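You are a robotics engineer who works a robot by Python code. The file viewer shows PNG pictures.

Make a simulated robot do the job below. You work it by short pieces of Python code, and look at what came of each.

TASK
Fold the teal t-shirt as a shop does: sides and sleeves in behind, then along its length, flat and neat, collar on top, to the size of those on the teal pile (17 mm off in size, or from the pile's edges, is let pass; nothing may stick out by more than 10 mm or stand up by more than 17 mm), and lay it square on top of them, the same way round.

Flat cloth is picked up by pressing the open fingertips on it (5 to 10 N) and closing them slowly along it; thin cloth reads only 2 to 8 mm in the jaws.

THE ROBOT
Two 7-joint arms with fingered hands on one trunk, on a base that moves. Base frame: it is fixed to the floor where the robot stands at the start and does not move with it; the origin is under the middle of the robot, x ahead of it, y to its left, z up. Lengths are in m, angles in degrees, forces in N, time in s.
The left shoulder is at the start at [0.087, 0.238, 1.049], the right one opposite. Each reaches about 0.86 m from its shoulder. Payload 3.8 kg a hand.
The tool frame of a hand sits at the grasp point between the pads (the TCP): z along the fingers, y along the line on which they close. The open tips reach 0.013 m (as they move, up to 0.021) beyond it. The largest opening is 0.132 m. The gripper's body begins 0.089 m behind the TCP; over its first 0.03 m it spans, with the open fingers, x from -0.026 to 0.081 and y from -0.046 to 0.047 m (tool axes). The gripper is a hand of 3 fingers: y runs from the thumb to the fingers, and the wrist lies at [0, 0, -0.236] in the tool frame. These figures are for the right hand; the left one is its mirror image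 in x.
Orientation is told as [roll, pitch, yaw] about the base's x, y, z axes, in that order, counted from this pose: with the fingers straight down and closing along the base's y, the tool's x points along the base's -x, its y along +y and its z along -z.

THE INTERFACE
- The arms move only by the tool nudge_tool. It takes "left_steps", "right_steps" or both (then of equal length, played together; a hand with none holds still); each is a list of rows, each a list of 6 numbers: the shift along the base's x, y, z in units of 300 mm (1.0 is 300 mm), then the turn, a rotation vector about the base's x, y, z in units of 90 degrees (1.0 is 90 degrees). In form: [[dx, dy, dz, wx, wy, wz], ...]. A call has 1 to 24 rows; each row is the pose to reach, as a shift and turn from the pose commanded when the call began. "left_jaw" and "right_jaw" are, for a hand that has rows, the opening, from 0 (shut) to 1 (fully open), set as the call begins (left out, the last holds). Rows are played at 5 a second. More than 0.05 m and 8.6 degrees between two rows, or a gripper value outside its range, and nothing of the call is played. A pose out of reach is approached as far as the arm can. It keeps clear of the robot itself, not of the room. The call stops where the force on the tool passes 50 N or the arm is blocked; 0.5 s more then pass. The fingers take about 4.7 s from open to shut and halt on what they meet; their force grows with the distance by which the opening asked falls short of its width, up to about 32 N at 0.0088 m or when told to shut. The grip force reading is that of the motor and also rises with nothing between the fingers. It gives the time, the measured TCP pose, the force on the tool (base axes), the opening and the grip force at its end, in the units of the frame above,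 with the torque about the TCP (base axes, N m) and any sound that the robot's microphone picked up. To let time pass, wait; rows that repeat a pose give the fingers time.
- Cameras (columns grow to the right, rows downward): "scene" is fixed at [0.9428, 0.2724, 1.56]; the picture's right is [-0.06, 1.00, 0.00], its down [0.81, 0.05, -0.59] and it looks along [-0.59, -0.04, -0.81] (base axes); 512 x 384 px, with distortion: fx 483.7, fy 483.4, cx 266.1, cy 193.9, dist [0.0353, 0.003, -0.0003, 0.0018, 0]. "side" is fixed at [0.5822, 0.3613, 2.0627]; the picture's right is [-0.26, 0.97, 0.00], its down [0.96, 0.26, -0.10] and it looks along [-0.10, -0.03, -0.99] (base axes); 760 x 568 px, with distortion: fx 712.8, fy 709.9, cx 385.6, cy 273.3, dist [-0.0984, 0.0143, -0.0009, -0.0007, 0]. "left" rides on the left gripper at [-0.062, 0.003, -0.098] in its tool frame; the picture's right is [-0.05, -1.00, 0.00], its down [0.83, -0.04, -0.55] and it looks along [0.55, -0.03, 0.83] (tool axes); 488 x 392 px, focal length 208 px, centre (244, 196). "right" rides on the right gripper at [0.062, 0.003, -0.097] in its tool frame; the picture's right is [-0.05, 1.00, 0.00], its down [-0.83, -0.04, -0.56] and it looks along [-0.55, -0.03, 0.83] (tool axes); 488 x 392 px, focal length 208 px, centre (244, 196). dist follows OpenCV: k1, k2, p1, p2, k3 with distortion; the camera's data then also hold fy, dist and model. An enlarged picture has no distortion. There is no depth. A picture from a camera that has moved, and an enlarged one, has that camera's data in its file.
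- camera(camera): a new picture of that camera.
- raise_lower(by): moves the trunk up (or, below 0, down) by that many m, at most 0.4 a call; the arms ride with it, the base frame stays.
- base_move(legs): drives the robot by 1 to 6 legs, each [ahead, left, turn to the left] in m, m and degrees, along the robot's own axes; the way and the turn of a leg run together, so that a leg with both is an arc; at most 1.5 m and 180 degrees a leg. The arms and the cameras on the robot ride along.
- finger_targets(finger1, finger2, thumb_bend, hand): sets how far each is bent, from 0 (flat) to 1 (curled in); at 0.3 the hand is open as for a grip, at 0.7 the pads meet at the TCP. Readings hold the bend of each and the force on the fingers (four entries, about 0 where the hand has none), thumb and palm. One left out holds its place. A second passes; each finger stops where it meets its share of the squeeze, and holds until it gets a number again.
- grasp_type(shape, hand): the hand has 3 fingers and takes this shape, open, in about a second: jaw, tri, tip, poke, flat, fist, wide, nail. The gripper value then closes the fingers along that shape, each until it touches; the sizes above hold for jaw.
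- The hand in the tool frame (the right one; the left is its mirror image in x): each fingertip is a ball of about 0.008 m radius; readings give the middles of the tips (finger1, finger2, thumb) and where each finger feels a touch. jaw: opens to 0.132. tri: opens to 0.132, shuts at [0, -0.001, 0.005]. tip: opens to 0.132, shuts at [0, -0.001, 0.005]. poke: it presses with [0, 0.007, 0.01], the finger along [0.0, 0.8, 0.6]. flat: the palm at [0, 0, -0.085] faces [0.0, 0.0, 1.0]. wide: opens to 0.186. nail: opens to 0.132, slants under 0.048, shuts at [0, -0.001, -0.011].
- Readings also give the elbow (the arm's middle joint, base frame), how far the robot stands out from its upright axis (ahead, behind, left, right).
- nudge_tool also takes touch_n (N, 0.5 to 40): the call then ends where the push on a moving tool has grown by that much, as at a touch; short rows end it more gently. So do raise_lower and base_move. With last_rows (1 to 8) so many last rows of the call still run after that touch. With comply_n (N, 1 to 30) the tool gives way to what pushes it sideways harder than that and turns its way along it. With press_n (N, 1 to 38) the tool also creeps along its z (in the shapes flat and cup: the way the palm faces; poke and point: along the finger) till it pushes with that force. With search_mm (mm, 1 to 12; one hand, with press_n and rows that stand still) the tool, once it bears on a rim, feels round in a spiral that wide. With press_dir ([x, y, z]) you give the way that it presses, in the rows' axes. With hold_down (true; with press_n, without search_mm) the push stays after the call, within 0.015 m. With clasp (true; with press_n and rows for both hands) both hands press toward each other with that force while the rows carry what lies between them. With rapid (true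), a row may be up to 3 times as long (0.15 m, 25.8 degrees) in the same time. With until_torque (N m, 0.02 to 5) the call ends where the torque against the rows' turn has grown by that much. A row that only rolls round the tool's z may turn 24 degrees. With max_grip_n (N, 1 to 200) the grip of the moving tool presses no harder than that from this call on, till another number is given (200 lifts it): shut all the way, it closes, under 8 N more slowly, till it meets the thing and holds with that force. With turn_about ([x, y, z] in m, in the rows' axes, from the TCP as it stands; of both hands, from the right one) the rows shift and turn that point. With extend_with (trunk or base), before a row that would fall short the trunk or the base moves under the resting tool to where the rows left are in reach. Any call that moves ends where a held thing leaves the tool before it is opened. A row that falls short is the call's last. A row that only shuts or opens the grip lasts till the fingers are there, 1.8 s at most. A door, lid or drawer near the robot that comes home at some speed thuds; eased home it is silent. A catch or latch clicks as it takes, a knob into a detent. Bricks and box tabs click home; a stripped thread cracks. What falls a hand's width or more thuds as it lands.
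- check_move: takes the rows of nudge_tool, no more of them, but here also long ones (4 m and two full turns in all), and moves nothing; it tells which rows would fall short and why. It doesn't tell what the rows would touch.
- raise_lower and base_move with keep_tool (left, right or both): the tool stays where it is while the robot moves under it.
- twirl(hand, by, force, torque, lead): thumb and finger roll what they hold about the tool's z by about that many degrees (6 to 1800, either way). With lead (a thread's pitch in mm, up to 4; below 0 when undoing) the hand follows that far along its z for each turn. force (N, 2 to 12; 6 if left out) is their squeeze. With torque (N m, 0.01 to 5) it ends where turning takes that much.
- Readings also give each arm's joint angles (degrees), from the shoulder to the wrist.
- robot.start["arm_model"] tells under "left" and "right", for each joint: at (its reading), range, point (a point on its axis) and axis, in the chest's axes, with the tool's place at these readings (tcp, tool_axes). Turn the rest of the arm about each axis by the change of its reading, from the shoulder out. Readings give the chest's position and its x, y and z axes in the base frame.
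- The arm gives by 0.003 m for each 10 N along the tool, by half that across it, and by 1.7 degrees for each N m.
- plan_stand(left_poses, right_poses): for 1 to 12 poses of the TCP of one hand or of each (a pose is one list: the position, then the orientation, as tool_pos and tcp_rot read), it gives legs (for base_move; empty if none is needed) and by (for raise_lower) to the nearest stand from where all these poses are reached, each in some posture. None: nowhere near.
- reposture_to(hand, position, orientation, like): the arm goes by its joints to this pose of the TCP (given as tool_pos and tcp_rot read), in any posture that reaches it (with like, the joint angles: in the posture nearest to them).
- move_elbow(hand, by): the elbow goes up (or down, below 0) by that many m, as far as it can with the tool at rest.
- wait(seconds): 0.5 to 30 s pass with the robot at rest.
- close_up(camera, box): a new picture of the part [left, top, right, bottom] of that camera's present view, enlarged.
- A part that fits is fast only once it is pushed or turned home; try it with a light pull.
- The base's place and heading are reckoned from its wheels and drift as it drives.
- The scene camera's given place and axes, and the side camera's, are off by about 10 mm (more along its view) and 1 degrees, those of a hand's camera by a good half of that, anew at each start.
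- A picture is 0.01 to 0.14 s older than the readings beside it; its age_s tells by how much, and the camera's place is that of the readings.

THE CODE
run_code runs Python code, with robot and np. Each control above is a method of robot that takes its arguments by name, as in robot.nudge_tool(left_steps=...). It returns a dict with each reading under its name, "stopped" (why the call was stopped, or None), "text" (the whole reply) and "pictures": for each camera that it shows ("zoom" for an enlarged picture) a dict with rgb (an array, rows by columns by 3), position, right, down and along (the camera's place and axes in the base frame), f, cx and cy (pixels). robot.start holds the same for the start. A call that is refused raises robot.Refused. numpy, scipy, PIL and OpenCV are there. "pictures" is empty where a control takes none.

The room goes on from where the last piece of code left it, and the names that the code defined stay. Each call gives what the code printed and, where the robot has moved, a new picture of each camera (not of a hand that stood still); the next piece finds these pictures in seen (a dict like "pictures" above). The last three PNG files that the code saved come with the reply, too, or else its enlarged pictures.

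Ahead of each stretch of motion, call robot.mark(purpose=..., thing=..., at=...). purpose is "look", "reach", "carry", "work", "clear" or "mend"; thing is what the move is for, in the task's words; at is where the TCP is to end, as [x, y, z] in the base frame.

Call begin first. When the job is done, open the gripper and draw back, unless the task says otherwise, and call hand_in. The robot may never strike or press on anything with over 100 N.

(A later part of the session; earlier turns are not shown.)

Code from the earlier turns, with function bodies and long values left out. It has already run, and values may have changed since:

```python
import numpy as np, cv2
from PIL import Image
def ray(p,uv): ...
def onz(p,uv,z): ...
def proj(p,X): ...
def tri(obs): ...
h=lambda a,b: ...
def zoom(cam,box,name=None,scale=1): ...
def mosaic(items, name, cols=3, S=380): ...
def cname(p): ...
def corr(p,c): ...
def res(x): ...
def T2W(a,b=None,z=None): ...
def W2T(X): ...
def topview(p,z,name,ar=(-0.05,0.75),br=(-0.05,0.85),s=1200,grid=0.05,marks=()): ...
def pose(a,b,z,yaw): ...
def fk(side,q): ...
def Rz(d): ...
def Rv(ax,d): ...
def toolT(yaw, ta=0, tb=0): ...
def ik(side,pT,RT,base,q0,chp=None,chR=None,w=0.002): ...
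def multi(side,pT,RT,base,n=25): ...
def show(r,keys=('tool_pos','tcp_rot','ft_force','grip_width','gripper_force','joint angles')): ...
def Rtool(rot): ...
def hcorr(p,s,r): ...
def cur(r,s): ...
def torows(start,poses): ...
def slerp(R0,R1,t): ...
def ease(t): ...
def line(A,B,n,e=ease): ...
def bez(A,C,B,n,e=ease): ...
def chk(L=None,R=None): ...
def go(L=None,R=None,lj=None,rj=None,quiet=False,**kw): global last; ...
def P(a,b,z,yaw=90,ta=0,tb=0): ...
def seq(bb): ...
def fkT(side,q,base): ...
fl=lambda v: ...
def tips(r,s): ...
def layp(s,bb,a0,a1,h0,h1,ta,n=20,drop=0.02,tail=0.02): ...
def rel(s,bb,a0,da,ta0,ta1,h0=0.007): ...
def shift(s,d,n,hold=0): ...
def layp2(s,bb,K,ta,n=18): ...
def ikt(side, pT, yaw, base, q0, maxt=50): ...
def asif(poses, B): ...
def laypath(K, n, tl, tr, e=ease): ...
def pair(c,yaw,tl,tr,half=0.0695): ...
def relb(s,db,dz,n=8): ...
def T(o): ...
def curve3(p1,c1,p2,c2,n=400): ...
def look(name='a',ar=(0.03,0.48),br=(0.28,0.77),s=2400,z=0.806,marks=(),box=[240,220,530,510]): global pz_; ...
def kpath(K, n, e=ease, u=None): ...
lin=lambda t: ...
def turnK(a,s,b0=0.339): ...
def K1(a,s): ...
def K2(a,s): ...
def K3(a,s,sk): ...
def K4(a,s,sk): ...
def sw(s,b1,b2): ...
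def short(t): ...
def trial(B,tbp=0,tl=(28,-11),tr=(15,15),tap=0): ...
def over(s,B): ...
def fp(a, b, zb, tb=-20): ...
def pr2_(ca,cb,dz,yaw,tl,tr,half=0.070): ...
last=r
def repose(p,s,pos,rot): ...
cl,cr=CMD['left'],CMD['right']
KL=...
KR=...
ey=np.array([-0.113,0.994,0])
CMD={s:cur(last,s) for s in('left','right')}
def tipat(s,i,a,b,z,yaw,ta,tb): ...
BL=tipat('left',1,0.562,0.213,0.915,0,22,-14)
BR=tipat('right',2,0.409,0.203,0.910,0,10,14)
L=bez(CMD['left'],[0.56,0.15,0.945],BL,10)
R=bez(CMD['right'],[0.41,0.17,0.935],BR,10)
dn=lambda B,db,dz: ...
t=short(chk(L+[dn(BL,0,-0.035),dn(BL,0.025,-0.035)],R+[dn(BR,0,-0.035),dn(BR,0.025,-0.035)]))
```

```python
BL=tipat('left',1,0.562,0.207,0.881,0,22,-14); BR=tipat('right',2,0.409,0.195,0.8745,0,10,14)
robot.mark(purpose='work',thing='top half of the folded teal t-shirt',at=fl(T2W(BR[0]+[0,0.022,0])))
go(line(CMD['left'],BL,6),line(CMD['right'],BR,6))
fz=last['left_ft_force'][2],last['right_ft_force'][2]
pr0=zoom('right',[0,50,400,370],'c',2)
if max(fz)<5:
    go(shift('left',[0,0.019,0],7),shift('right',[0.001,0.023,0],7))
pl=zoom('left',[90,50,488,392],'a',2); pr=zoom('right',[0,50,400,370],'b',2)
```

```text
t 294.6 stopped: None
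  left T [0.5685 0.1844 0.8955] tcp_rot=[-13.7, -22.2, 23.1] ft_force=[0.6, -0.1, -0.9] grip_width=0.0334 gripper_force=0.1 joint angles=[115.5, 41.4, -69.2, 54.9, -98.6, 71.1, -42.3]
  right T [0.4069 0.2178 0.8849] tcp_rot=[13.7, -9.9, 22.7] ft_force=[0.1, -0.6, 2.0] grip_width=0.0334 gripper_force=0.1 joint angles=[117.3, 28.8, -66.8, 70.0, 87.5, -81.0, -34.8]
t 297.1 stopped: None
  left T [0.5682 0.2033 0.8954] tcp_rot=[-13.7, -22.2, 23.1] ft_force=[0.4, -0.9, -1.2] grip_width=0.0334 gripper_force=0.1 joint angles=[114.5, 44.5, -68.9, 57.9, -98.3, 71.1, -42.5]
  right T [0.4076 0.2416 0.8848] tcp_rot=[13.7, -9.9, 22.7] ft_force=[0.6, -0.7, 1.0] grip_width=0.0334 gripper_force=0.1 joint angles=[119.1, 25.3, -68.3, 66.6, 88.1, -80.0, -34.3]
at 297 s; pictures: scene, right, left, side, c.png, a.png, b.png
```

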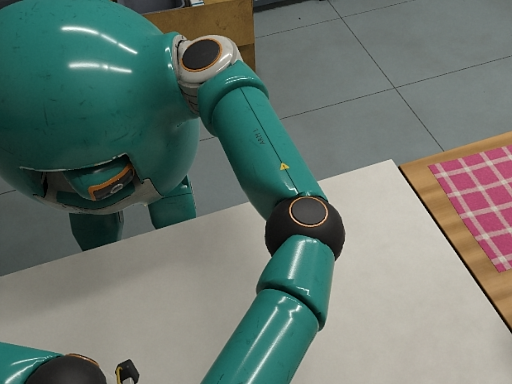

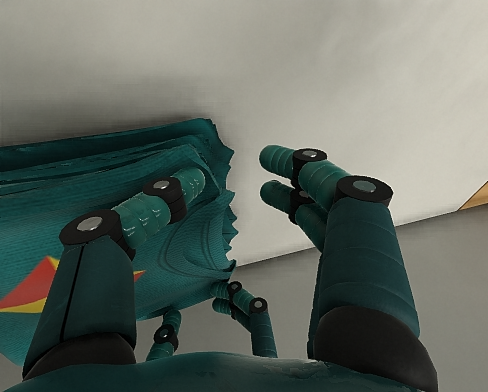

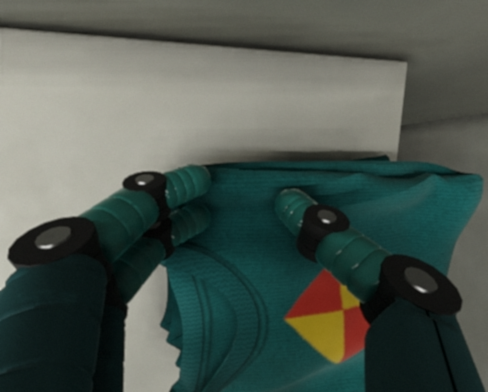

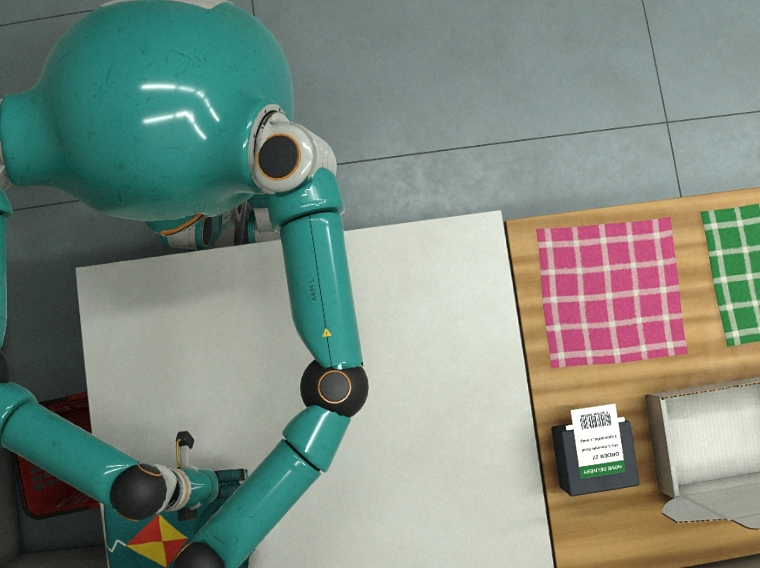

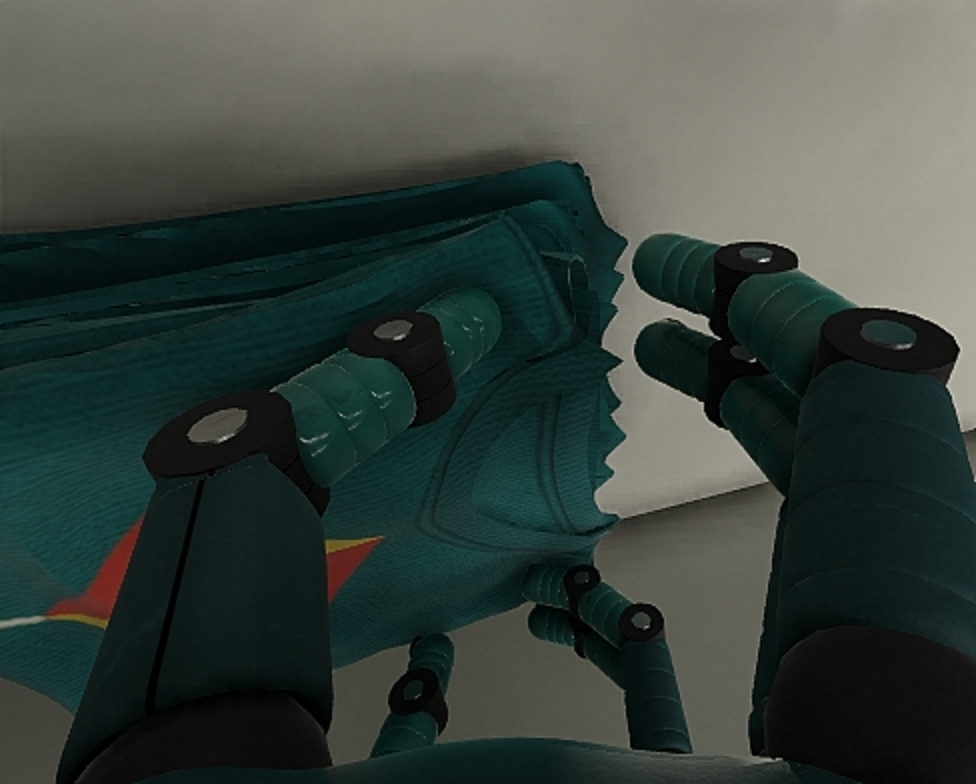

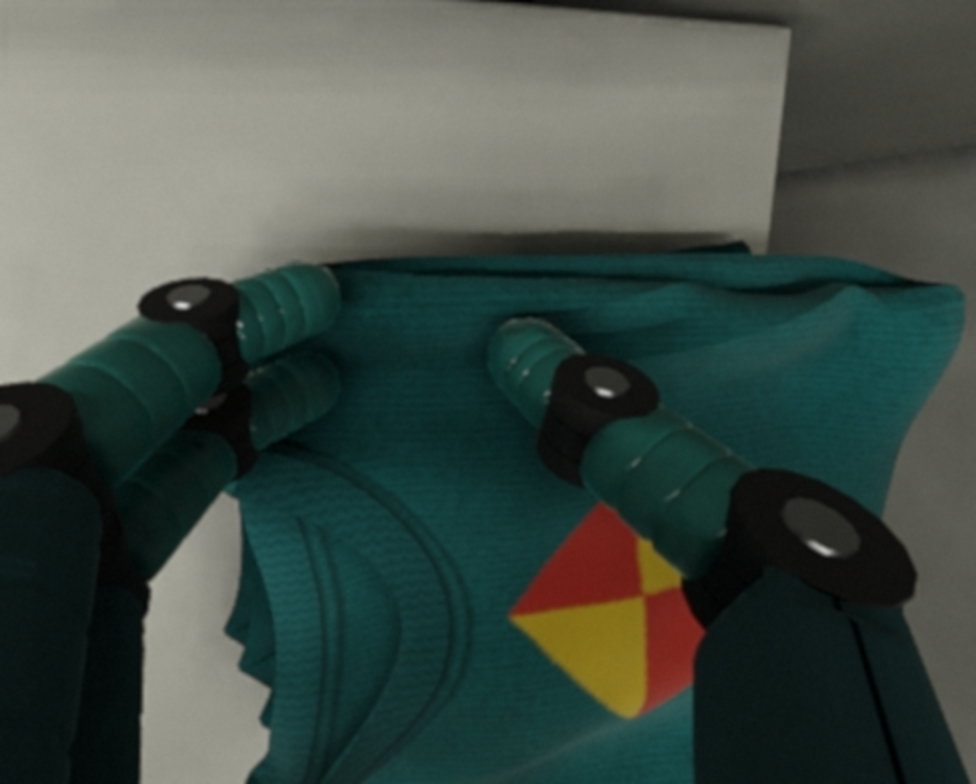

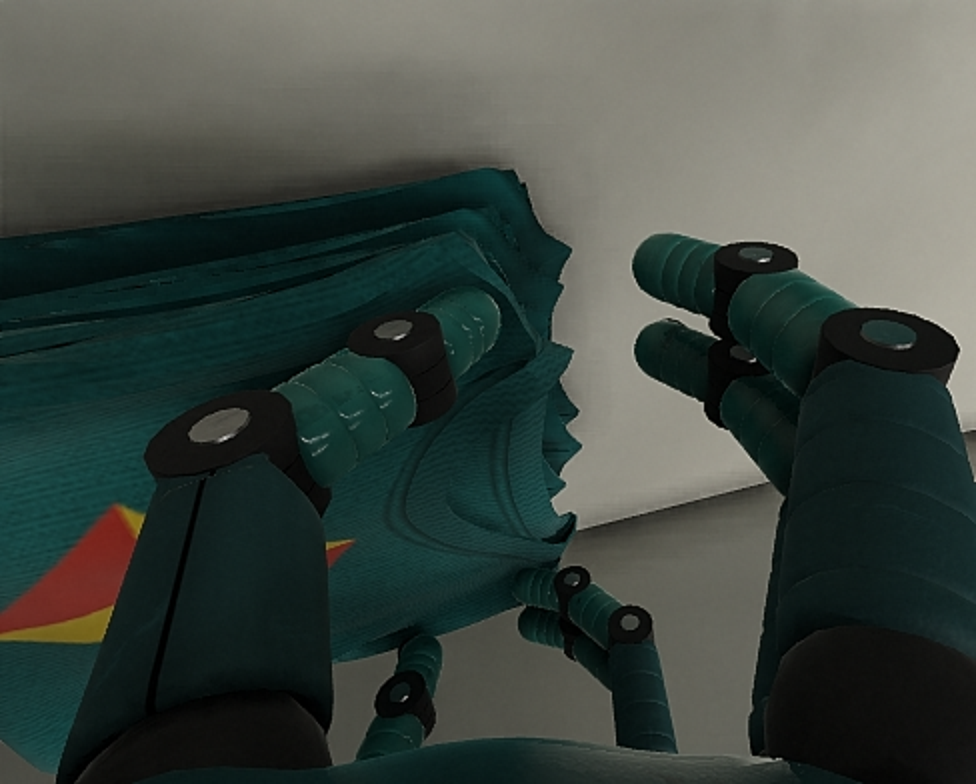

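```python
look('c',ar=(0.34,0.60),br=(0.0,0.38),s=2700,z=0.875,box=[95,420,305,568])
pr_=hcorr(pr,'right',last); pl_=hcorr(pl,'left',last)
print('kite top',T([(pr_,h(355,541)),(pl_,h(511,617))]),'kite near',T([(pr_,h(120,505)),(pl_,h(632,718))]))
print('far tip',T([(pr_,h(576,515)),(pl_,h(226,490))]))
print('near tip/corner',W2T(onz(pr_,[h(572,350),h(460,230),h(537,338)],0.875)))
pr2=zoom('right',[170,110,280,200],'b',2)
```

```text
kite top (array([0.482 , 0.1685, 0.8824]), [0.0018, 0.0018]) kite near (array([0.4363, 0.1278, 0.8862]), [0.0009, 0.0009])
far tip (array([0.5286, 0.2447, 0.8673]), [0.002, 0.002])
near tip/corner [[0.4242 0.244  0.875 ]
 [0.3825 0.2205 0.875 ]
 [0.4174 0.2345 0.875 ]]
at 297 s; pictures: c.png, b.png
```

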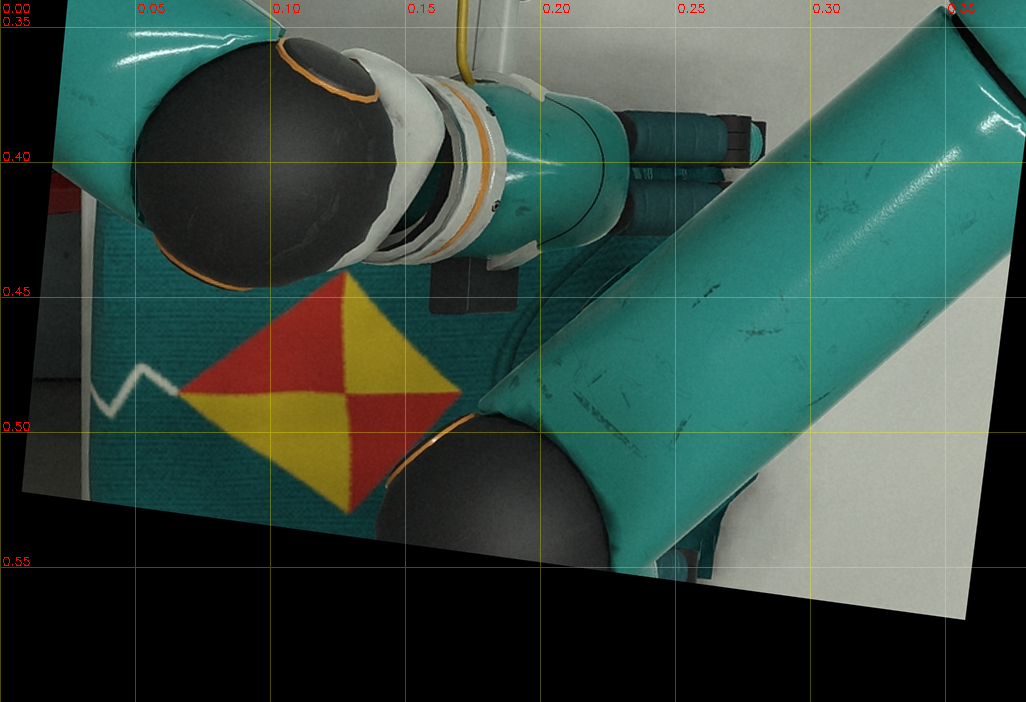

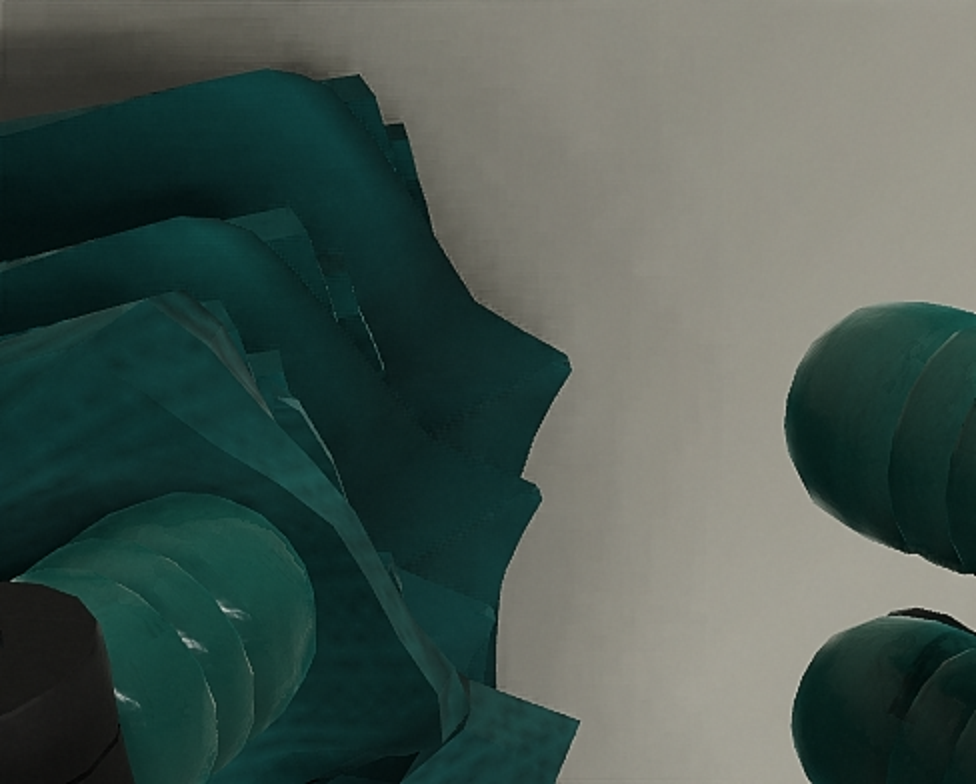

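```python
BL=P(0.555,0.30,0.945,0,18,-10); BR=P(0.375,0.30,0.935,0,5,5)
L=bez(CMD['left'],CMD['left'][0]+[0,0.005,0.055],BL,10); R=bez(CMD['right'],CMD['right'][0]+[0,0.005,0.055],BR,10)
t=short(chk(L,R)); print(t)
if t=='ok':
    robot.mark(purpose='clear',thing='folded teal t-shirt',at=fl(T2W(BR[0])))
    go(L,R)
    pl=zoom('left',[230,110,488,360],'a',2); pr=zoom('right',[0,90,240,320],'b',2); look('c',ar=(0.34,0.60),br=(0.0,0.32),s=3200,z=0.878,box=[90,435,275,568])
```

```text
ok
t 299.9 stopped: None
  left T [0.5542 0.3007 0.9445] tcp_rot=[-10.1, -17.9, 23.3] ft_force=[0.5, -0.4, -1.2] grip_width=0.0334 gripper_force=0.1 joint angles=[116.3, 56.3, -66.8, 63.5, -93.0, 81.6, -47.1]
  right T [0.3743 0.3003 0.9354] tcp_rot=[4.7, -5.1, 22.9] ft_force=[0.2, -0.1, 0.3] grip_width=0.0342 gripper_force=0.0 joint angles=[130.3, 10.9, -68.1, 49.8, 91.2, -93.1, -33.0]
at 300 s; pictures: scene, right, left, side, a.png, b.png, c.png
```

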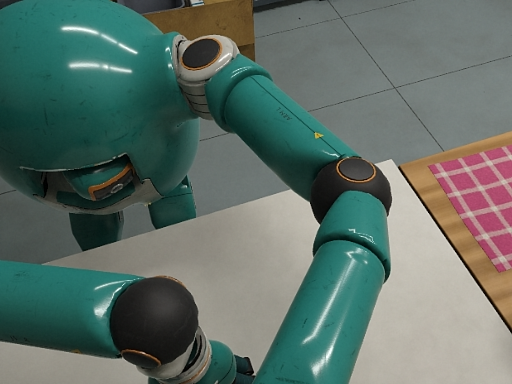

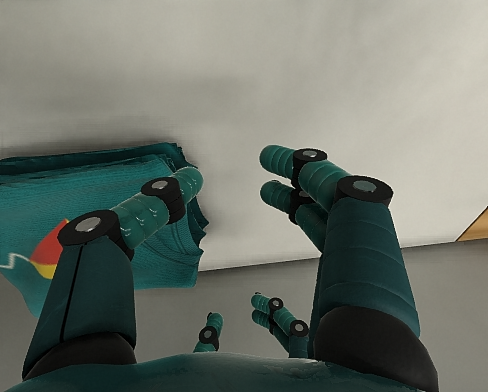

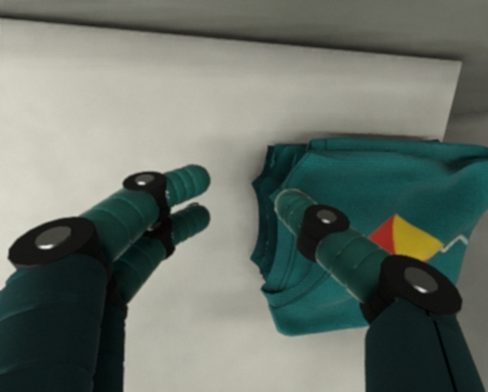

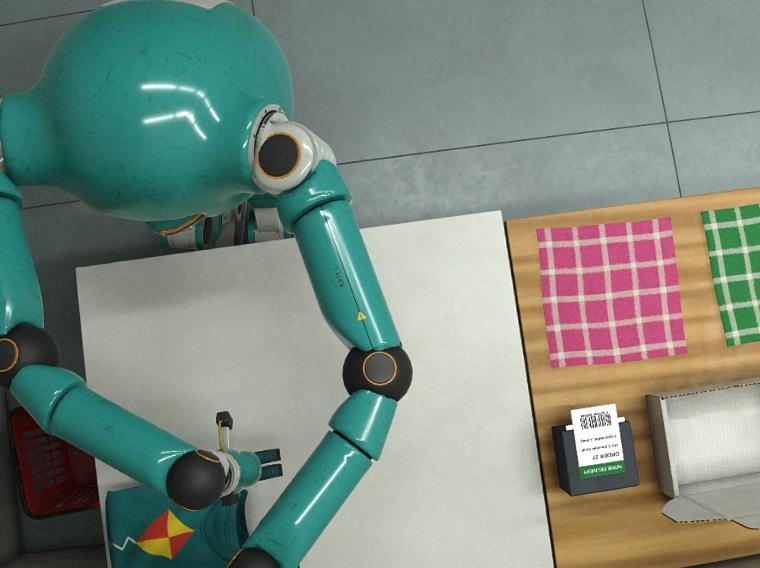

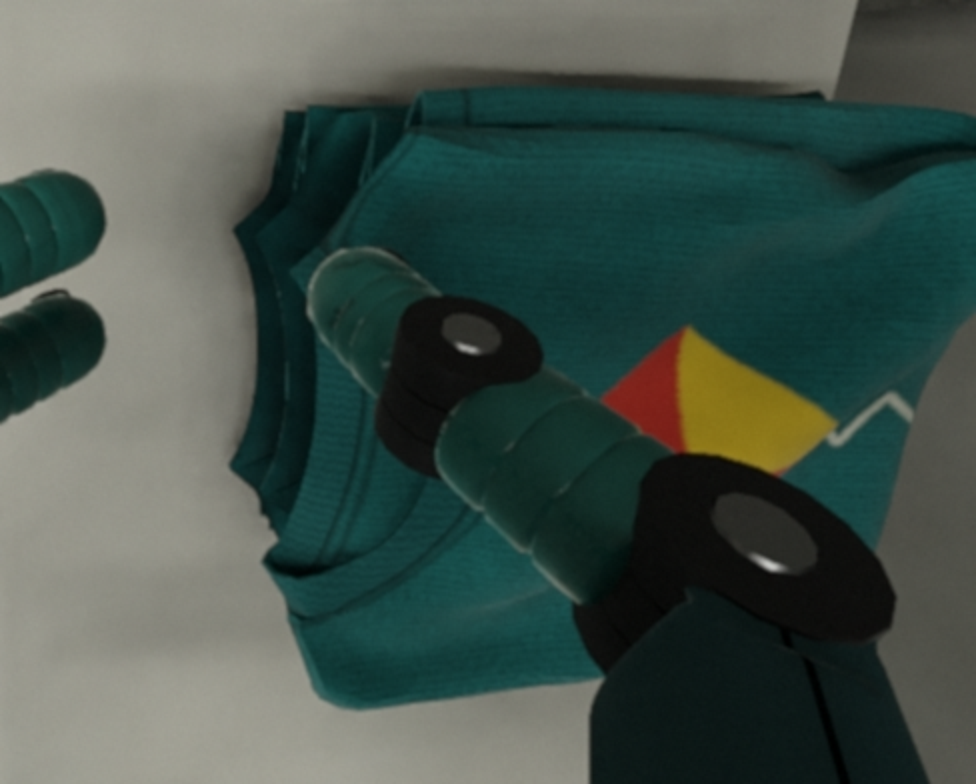

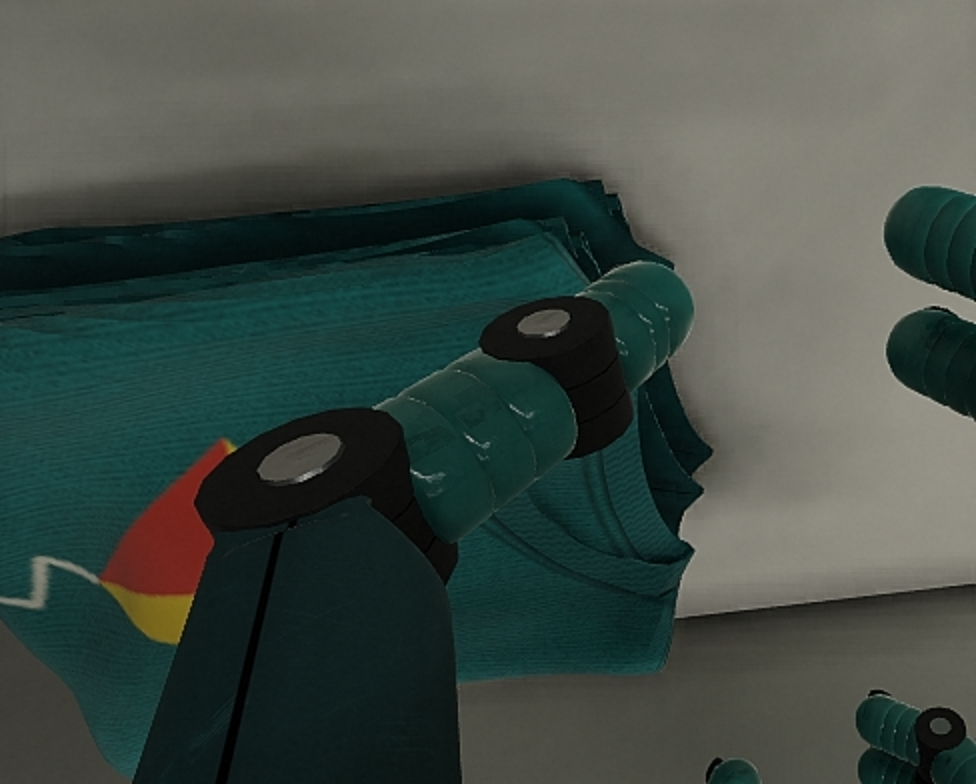

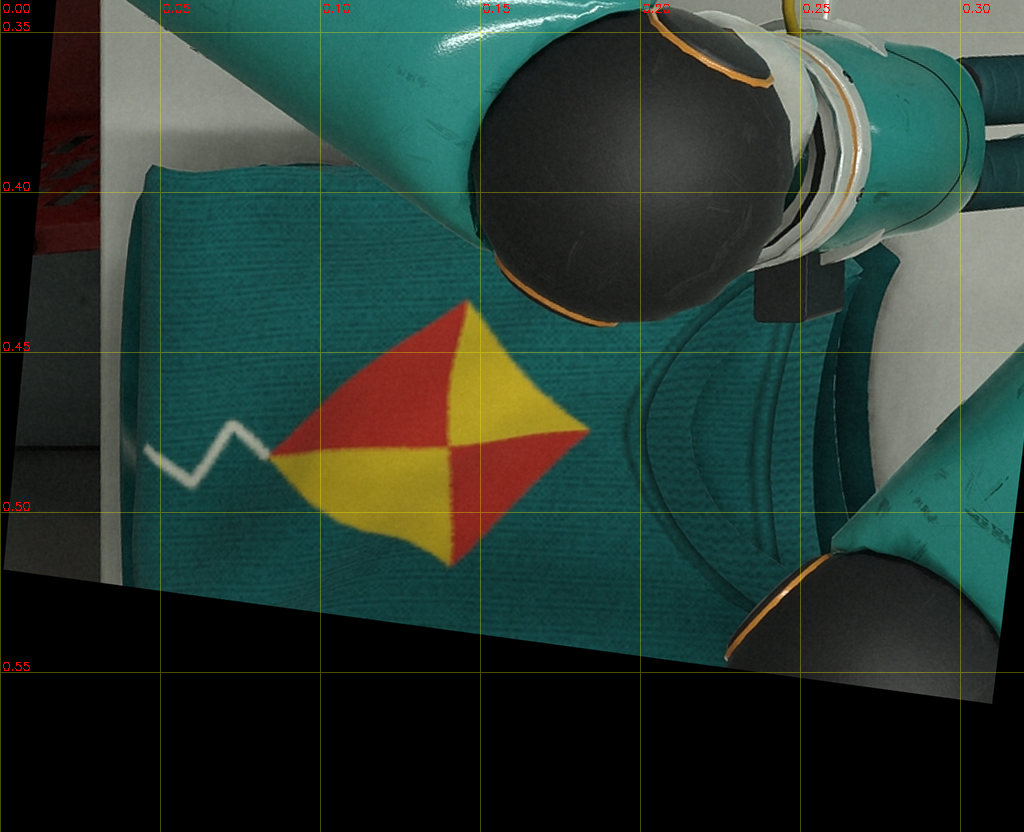

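```python
look('c',ar=(0.34,0.60),br=(0.0,0.32),s=3200,z=0.878,box=[90,435,275,568])
pl=hcorr(robot.camera(camera='left')['pictures']['left'],'left',last)
pr=hcorr(robot.camera(camera='right')['pictures']['right'],'right',last)
Image.fromarray(pl['rgb']).resize((976,784),Image.BICUBIC).save('l.png')
Image.fromarray(pr['rgb']).resize((976,784),Image.BICUBIC).save('r.png')
print(W2T(pl['position']),W2T(pr['position']))
```

```text
[0.5864 0.3153 1.041 ] [0.3019 0.2998 1.0397]
at 300 s; pictures: c.png, l.png, r.png
```

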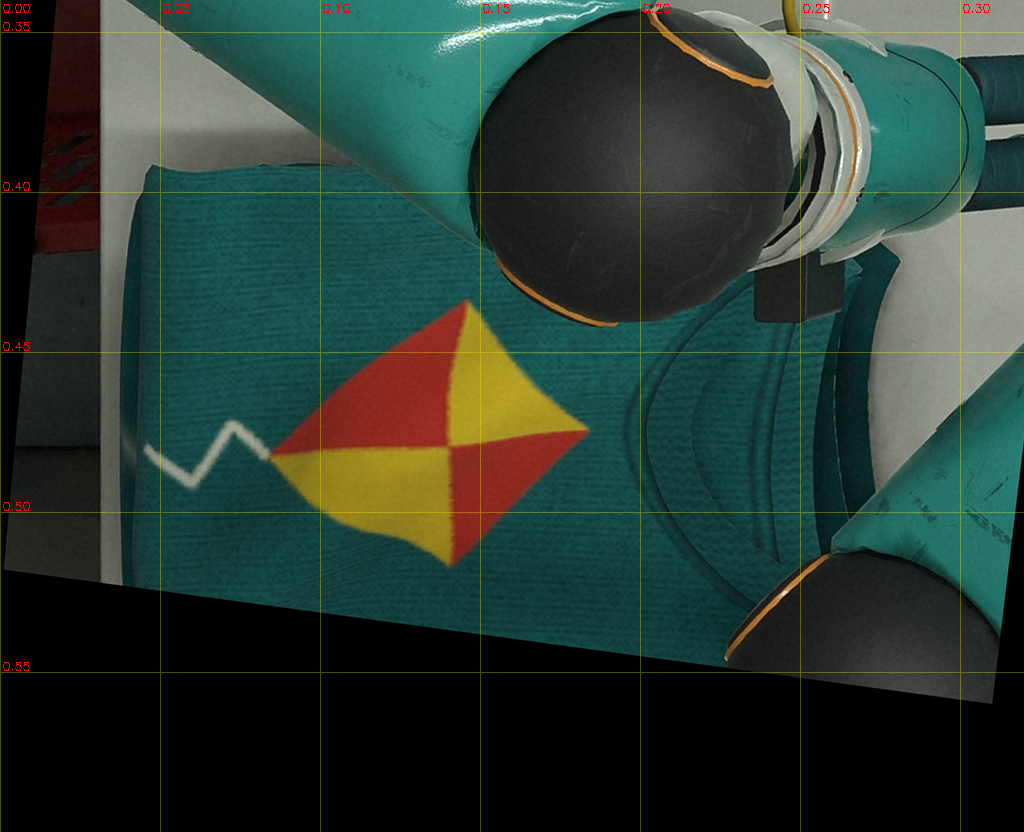

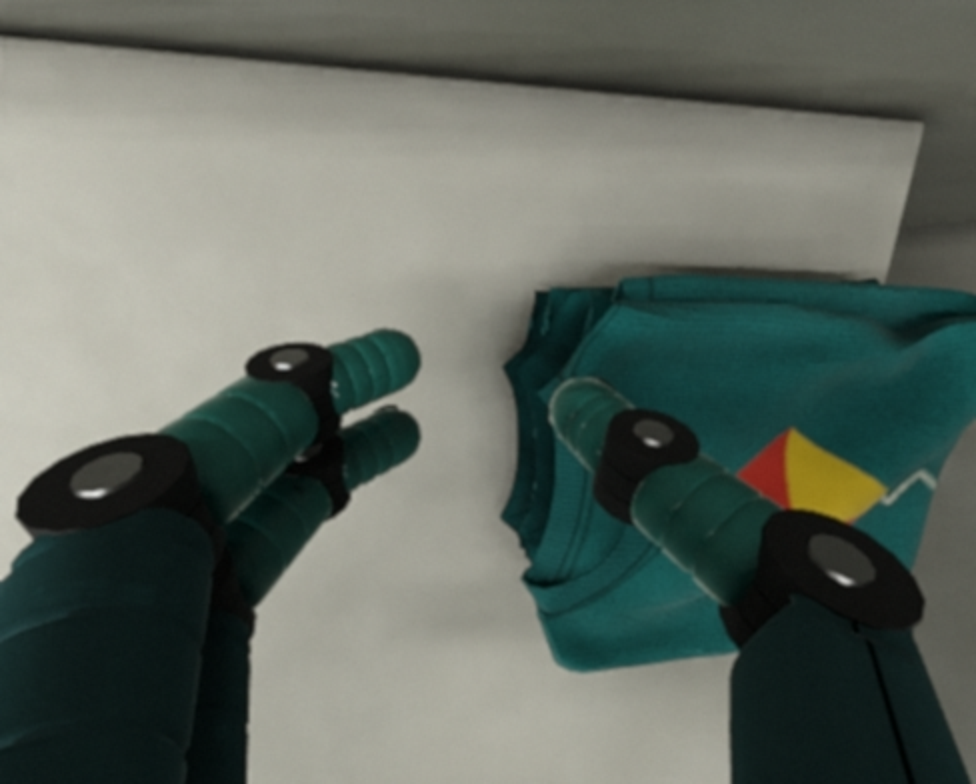

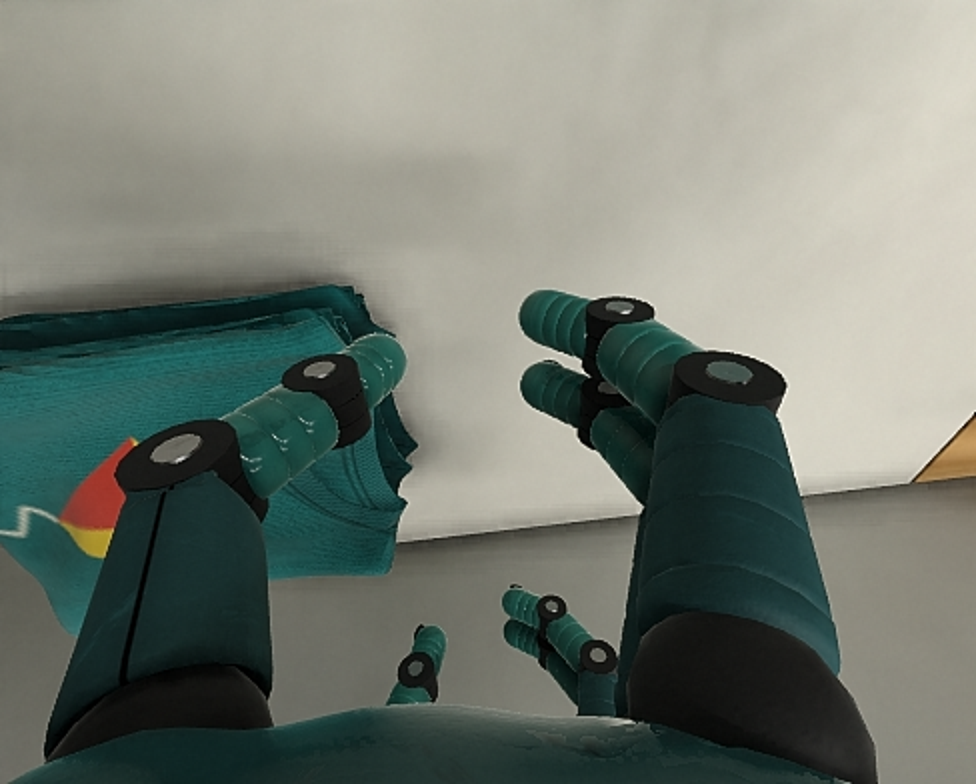

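```python
zl=hcorr(zoom('left',[338,110,488,260],'zl',1),'left',last)
zr=hcorr(zoom('right',[0,210,150,360],'zr',1),'right',last)
print(zl['rgb'].shape,zr['rgb'].shape)
for n,z in(('zl',zl),('zr',zr)):
    im=np.clip((z['rgb']/255.)**0.75*255*1.15,0,255).astype('u1')
    Image.fromarray(im).resize((im.shape[1]*2,im.shape[0]*2),Image.BICUBIC).save(n+'.png')
```

```text
(392, 488, 3) (392, 488, 3)
at 300 s; pictures: zl.png, zr.png
```

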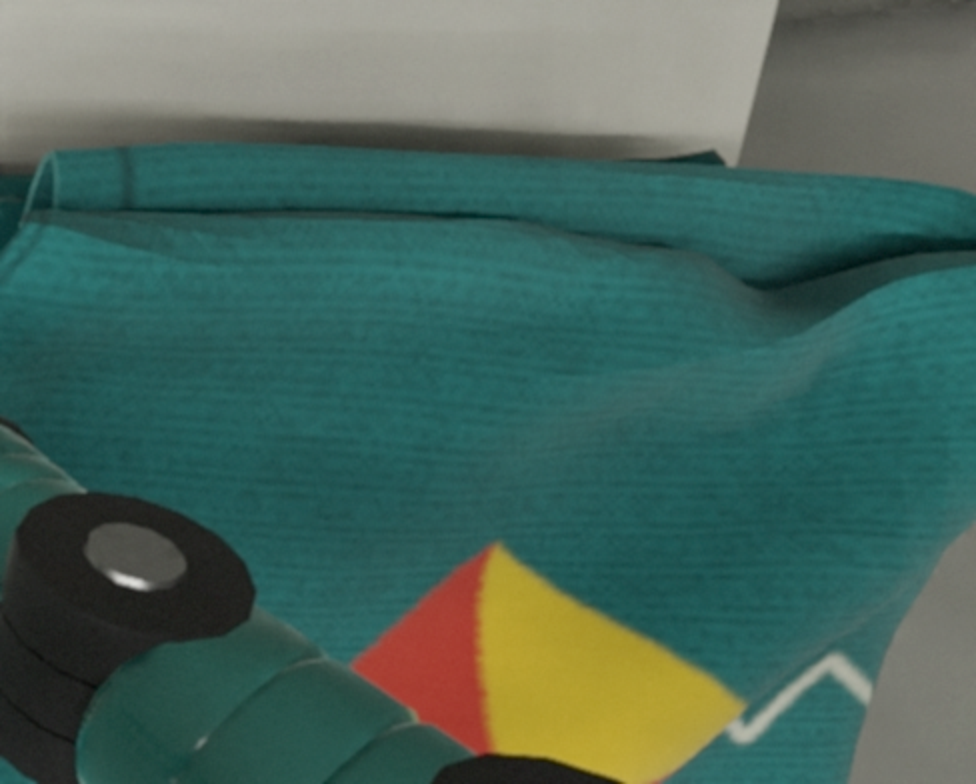

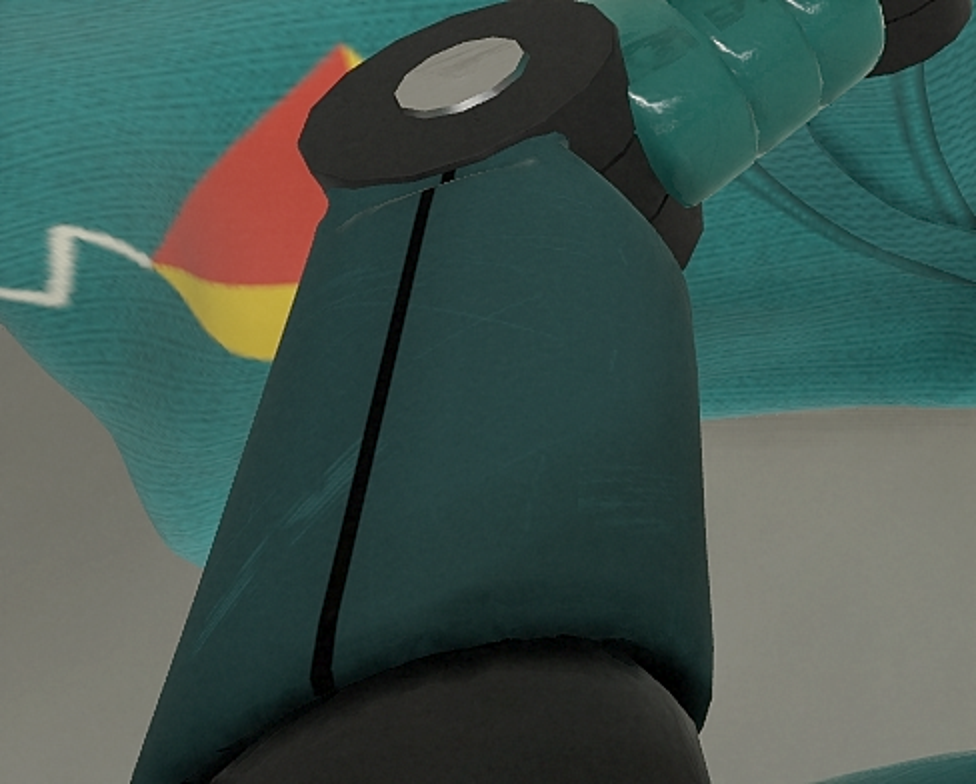

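```python
def rayT(p,uv):
    o,d=ray(p,np.array([uv],float)); o_=W2T(o); d_=W2T(o+d[0])-o_; return o_,d_
def atb(p,uv,b): o,d=rayT(p,uv); return o+d*(b-o[1])/d[1]
def ata(p,uv,a): o,d=rayT(p,uv); return o+d*(a-o[0])/d[0]
def atz(p,uv,z): o,d=rayT(p,uv); return o+d*(z-o[2])/d[2]
for uv in[(200,565),(165,545),(130,480),(105,420),(60,385),(0,325)]:
    print(uv,[atb(zr,h(*uv),b).round(3) for b in(0.035,0.045,0.055,0.07)])
print('far edge')
for uv in[(710,417),(850,406),(970,408)]:
    print(uv,[ata(zr,h(*uv),a).round(3) for a in(0.55,0.565,0.58)])
print('left')
for uv in[(975,200),(975,265),(975,525),(940,560),(890,630),(870,700),(855,780),(765,295),(690,255),(500,218),(40,215),(50,155),(400,150),(800,172),(720,152)]:
    print(uv,[atz(zl,h(*uv),z).round(3) for z in(0.865,0.88,0.895,0.91,0.925)])
print('kite')
print(T([(zl,h(745,705)),(zr,h(152,263))]), T([(zl,h(740,738)),(zr,h(65,232))]),T([(zl,h(833,657)),(zr,h(58,300))]))
```

```text
(200, 565) [array([0.579, 0.035, 0.901]), array([0.569, 0.045, 0.906]), array([0.558, 0.055, 0.911]), array([0.543, 0.07 , 0.919])]
(165, 545) [array([0.567, 0.035, 0.901]), array([0.557, 0.045, 0.907]), array([0.547, 0.055, 0.912]), array([0.532, 0.07 , 0.92 ])]
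(130, 480) [array([0.548, 0.035, 0.895]), array([0.539, 0.045, 0.9  ]), array([0.529, 0.055, 0.906]), array([0.516, 0.07 , 0.914])]
(105, 420) [array([0.533, 0.035, 0.888]), array([0.524, 0.045, 0.894]), array([0.516, 0.055, 0.899]), array([0.503, 0.07 , 0.908])]
(60, 385) [array([0.519, 0.035, 0.887]), array([0.51 , 0.045, 0.893]), array([0.502, 0.055, 0.899]), array([0.49 , 0.07 , 0.907])]
(0, 325) [array([0.499, 0.035, 0.885]), array([0.491, 0.045, 0.891]), array([0.484, 0.055, 0.896]), array([0.473, 0.07 , 0.905])]
far edge
(710, 417) [array([0.55 , 0.167, 0.895]), array([0.565, 0.159, 0.886]), array([0.58 , 0.151, 0.878])]
(850, 406) [array([0.55 , 0.2  , 0.897]), array([0.565, 0.194, 0.888]), array([0.58 , 0.188, 0.879])]
(970, 408) [array([0.55 , 0.229, 0.901]), array([0.565, 0.225, 0.892]), array([0.58 , 0.221, 0.884])]
left
(975, 200) [array([0.577, 0.017, 0.865]), array([0.578, 0.043, 0.88 ]), array([0.579, 0.068, 0.895]), array([0.58 , 0.093, 0.91 ]), array([0.581, 0.119, 0.925])]
(975, 265) [array([0.564, 0.012, 0.865]), array([0.566, 0.037, 0.88 ]), array([0.568, 0.063, 0.895]), array([0.57 , 0.089, 0.91 ]), array([0.572, 0.115, 0.925])]
(975, 525) [array([ 0.505, -0.013,  0.865]), array([0.512, 0.015, 0.88 ]), array([0.519, 0.043, 0.895]), array([0.526, 0.071, 0.91 ]), array([0.533, 0.099, 0.925])]
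(940, 560) [array([ 0.497, -0.007,  0.865]), array([0.505, 0.021, 0.88 ]), array([0.512, 0.048, 0.895]), array([0.52 , 0.076, 0.91 ]), array([0.528, 0.103, 0.925])]
(890, 630) [array([0.48 , 0.001, 0.865]), array([0.489, 0.028, 0.88 ]), array([0.498, 0.055, 0.895]), array([0.507, 0.082, 0.91 ]), array([0.516, 0.108, 0.925])]
(870, 700) [array([0.462, 0.   , 0.865]), array([0.473, 0.027, 0.88 ]), array([0.483, 0.054, 0.895]), array([0.494, 0.081, 0.91 ]), array([0.505, 0.108, 0.925])]
(855, 780) [array([ 0.44 , -0.003,  0.865]), array([0.453, 0.024, 0.88 ]), array([0.465, 0.051, 0.895]), array([0.478, 0.078, 0.91 ]), array([0.49 , 0.105, 0.925])]
(765, 295) [array([0.559, 0.064, 0.865]), array([0.561, 0.085, 0.88 ]), array([0.564, 0.107, 0.895]), array([0.566, 0.128, 0.91 ]), array([0.568, 0.15 , 0.925])]
(690, 255) [array([0.567, 0.085, 0.865]), array([0.569, 0.105, 0.88 ]), array([0.57 , 0.124, 0.895]), array([0.572, 0.144, 0.91 ]), array([0.574, 0.164, 0.925])]
(500, 218) [array([0.574, 0.131, 0.865]), array([0.575, 0.146, 0.88 ]), array([0.576, 0.162, 0.895]), array([0.577, 0.178, 0.91 ]), array([0.578, 0.194, 0.925])]
(40, 215) [array([0.575, 0.223, 0.865]), array([0.576, 0.231, 0.88 ]), array([0.577, 0.239, 0.895]), array([0.578, 0.247, 0.91 ]), array([0.579, 0.255, 0.925])]
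(50, 155) [array([0.585, 0.222, 0.865]), array([0.585, 0.23 , 0.88 ]), array([0.585, 0.238, 0.895]), array([0.585, 0.246, 0.91 ]), array([0.585, 0.254, 0.925])]
(400, 150) [array([0.586, 0.155, 0.865]), array([0.586, 0.168, 0.88 ]), array([0.586, 0.182, 0.895]), array([0.586, 0.196, 0.91 ]), array([0.586, 0.209, 0.925])]
(800, 172) [array([0.583, 0.064, 0.865]), array([0.583, 0.085, 0.88 ]), array([0.583, 0.107, 0.895]), array([0.584, 0.128, 0.91 ]), array([0.584, 0.149, 0.925])]
(720, 152) [array([0.586, 0.084, 0.865]), array([0.586, 0.104, 0.88 ]), array([0.586, 0.124, 0.895]), array([0.586, 0.143, 0.91 ]), array([0.586, 0.163, 0.925])]
kite
(array([0.4816, 0.0778, 0.8885]), [0.0017, 0.0017]) (array([0.471 , 0.0686, 0.8857]), [0.0001, 0.0001]) (array([0.4893, 0.0553, 0.8878]), [0.0003, 0.0003])
at 300 s; pictures: none, as the robot has not moved
```

```python
CMD={s:cur(last,s) for s in('left','right')}
L=line(CMD['left'],P(0.565,0.125,0.96,0,20,-12),8); R=line(CMD['right'],P(0.385,0.125,0.95,0,5,6),8)
c=short(chk(L,R)); print(c)
if c=='ok':
    robot.mark(purpose='reach',thing='raised fold corner of the teal t-shirt',at=[float(x) for x in T2W(np.array([0.555,0.065,0.90]))])
    go(L,R)
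    pl=hcorr(last['pictures']['left'],'left',last) if 'left' in last['pictures'] else hcorr(robot.camera(camera='left')['pictures']['left'],'left',last)
    pr=hcorr(robot.camera(camera='right')['pictures']['right'],'right',last)
    pl=hcorr(robot.camera(camera='left')['pictures']['left'],'left',last)
    def sv(p,n):
        im=np.clip((p['rgb']/255.)**0.75*255*1.1,0,255).astype('u1')
        Image.fromarray(im).resize((im.shape[1]*2,im.shape[0]*2),Image.BICUBIC).save(n+'.png')
    sv(pl,'l'); sv(pr,'r')
    print(W2T(pl['position']),W2T(pr['position']))
```

```text
ok
t 301.9 stopped: None
  left T [0.5654 0.1241 0.96  ] tcp_rot=[-11.8, -20.1, 22.7] ft_force=[0.3, -0.5, -1.6] grip_width=0.0338 gripper_force=0.0 joint angles=[126.9, 25.0, -68.7, 27.4, -96.0, 78.4, -51.5]
  right T [0.3849 0.1251 0.9497] tcp_rot=[6.1, -4.7, 22.8] ft_force=[0.3, 0.0, 0.6] grip_width=0.0342 gripper_force=0.0 joint angles=[122.7, 38.6, -66.2, 72.9, 94.9, -95.0, -38.0]
[0.5944 0.1406 1.0573] [0.3133 0.1219 1.0542]
at 302 s; pictures: scene, right, left, side, l.png, r.png
```

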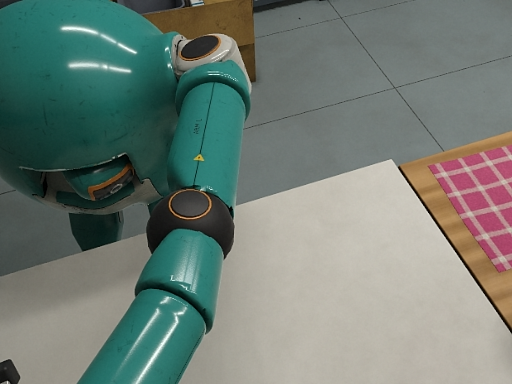

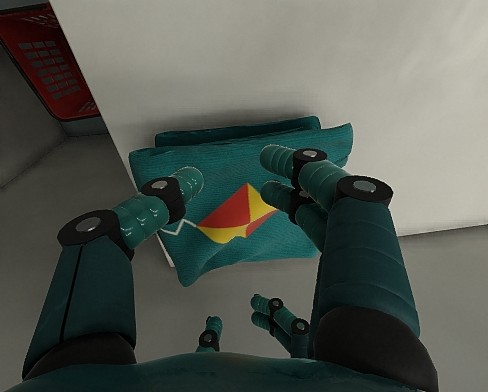

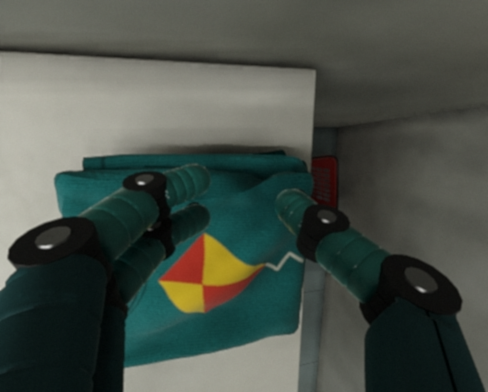

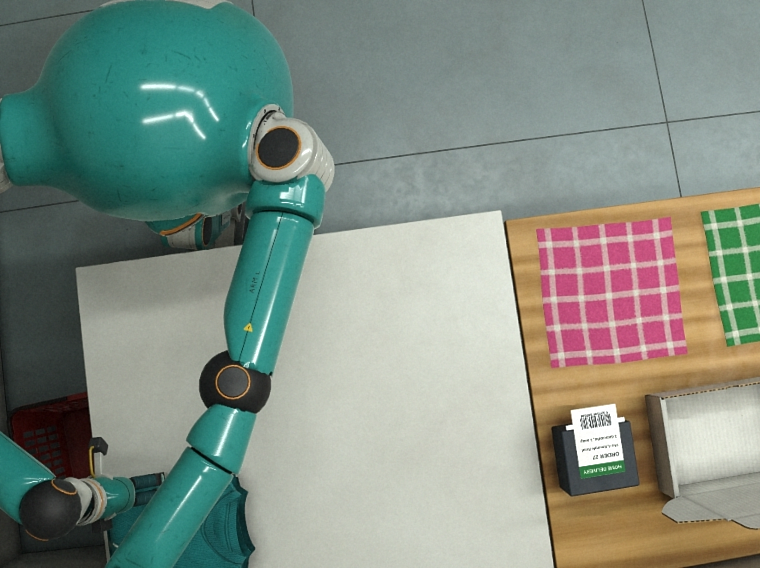

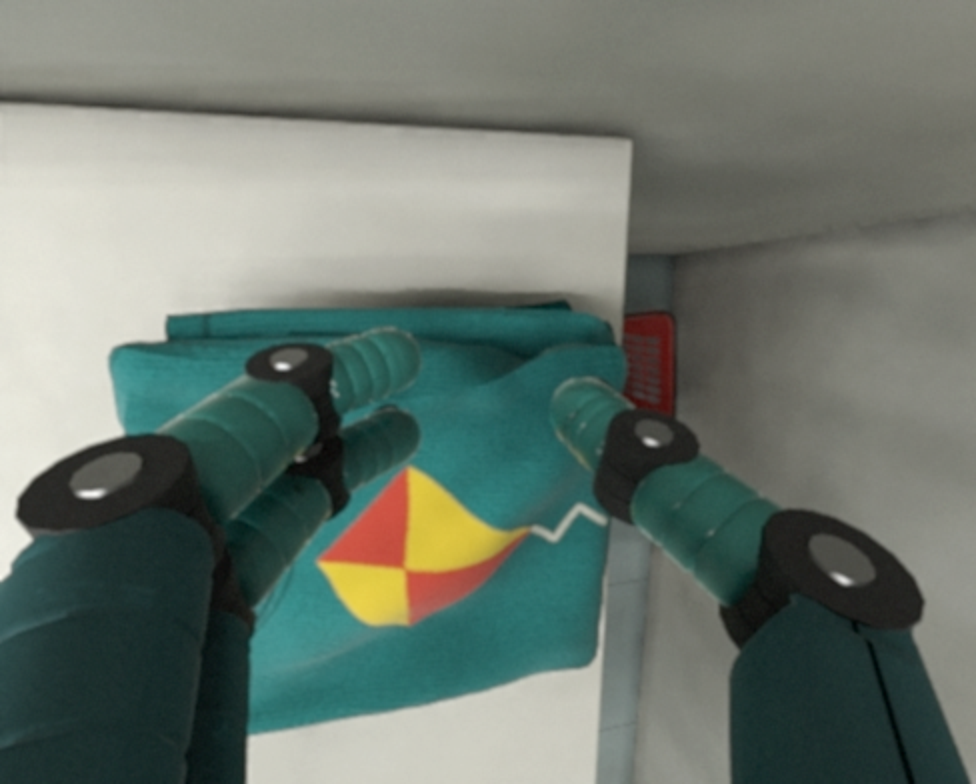

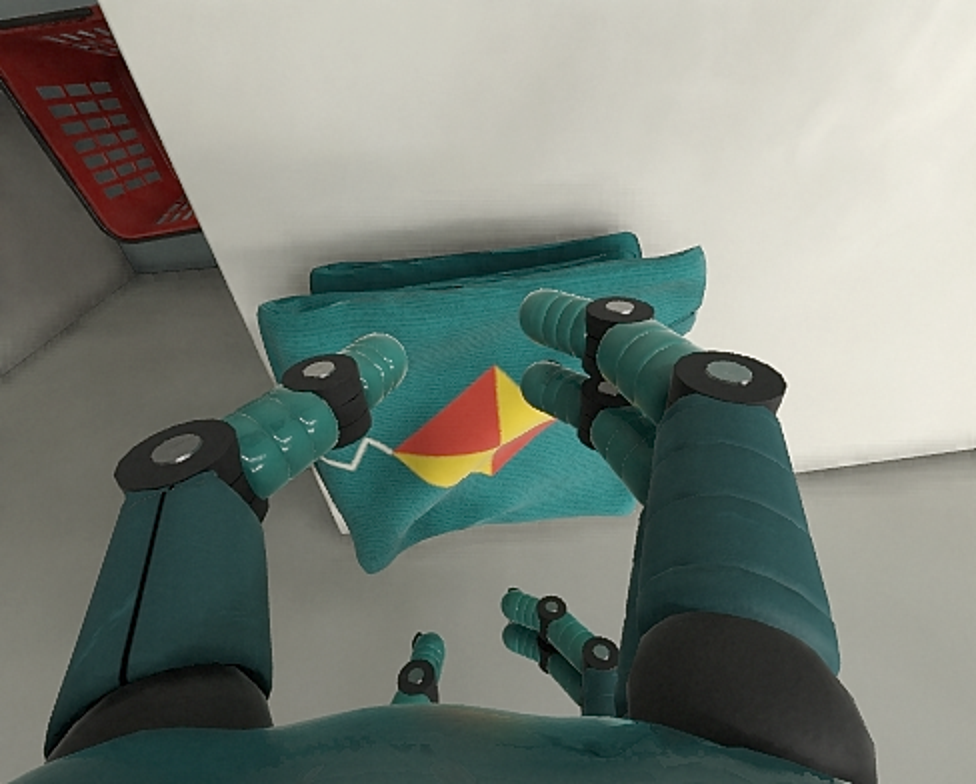

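```python
zl=hcorr(zoom('left',[140,135,330,345]),'left',last); zr=hcorr(zoom('right',[120,105,360,300]),'right',last)
sv(zl,'zl'); sv(zr,'zr')
zl2=hcorr(zoom('left',[225,135,335,225]),'left',last); sv(zl2,'zl2')
```

```text
at 302 s; pictures: zl.png, zr.png, zl2.png
```

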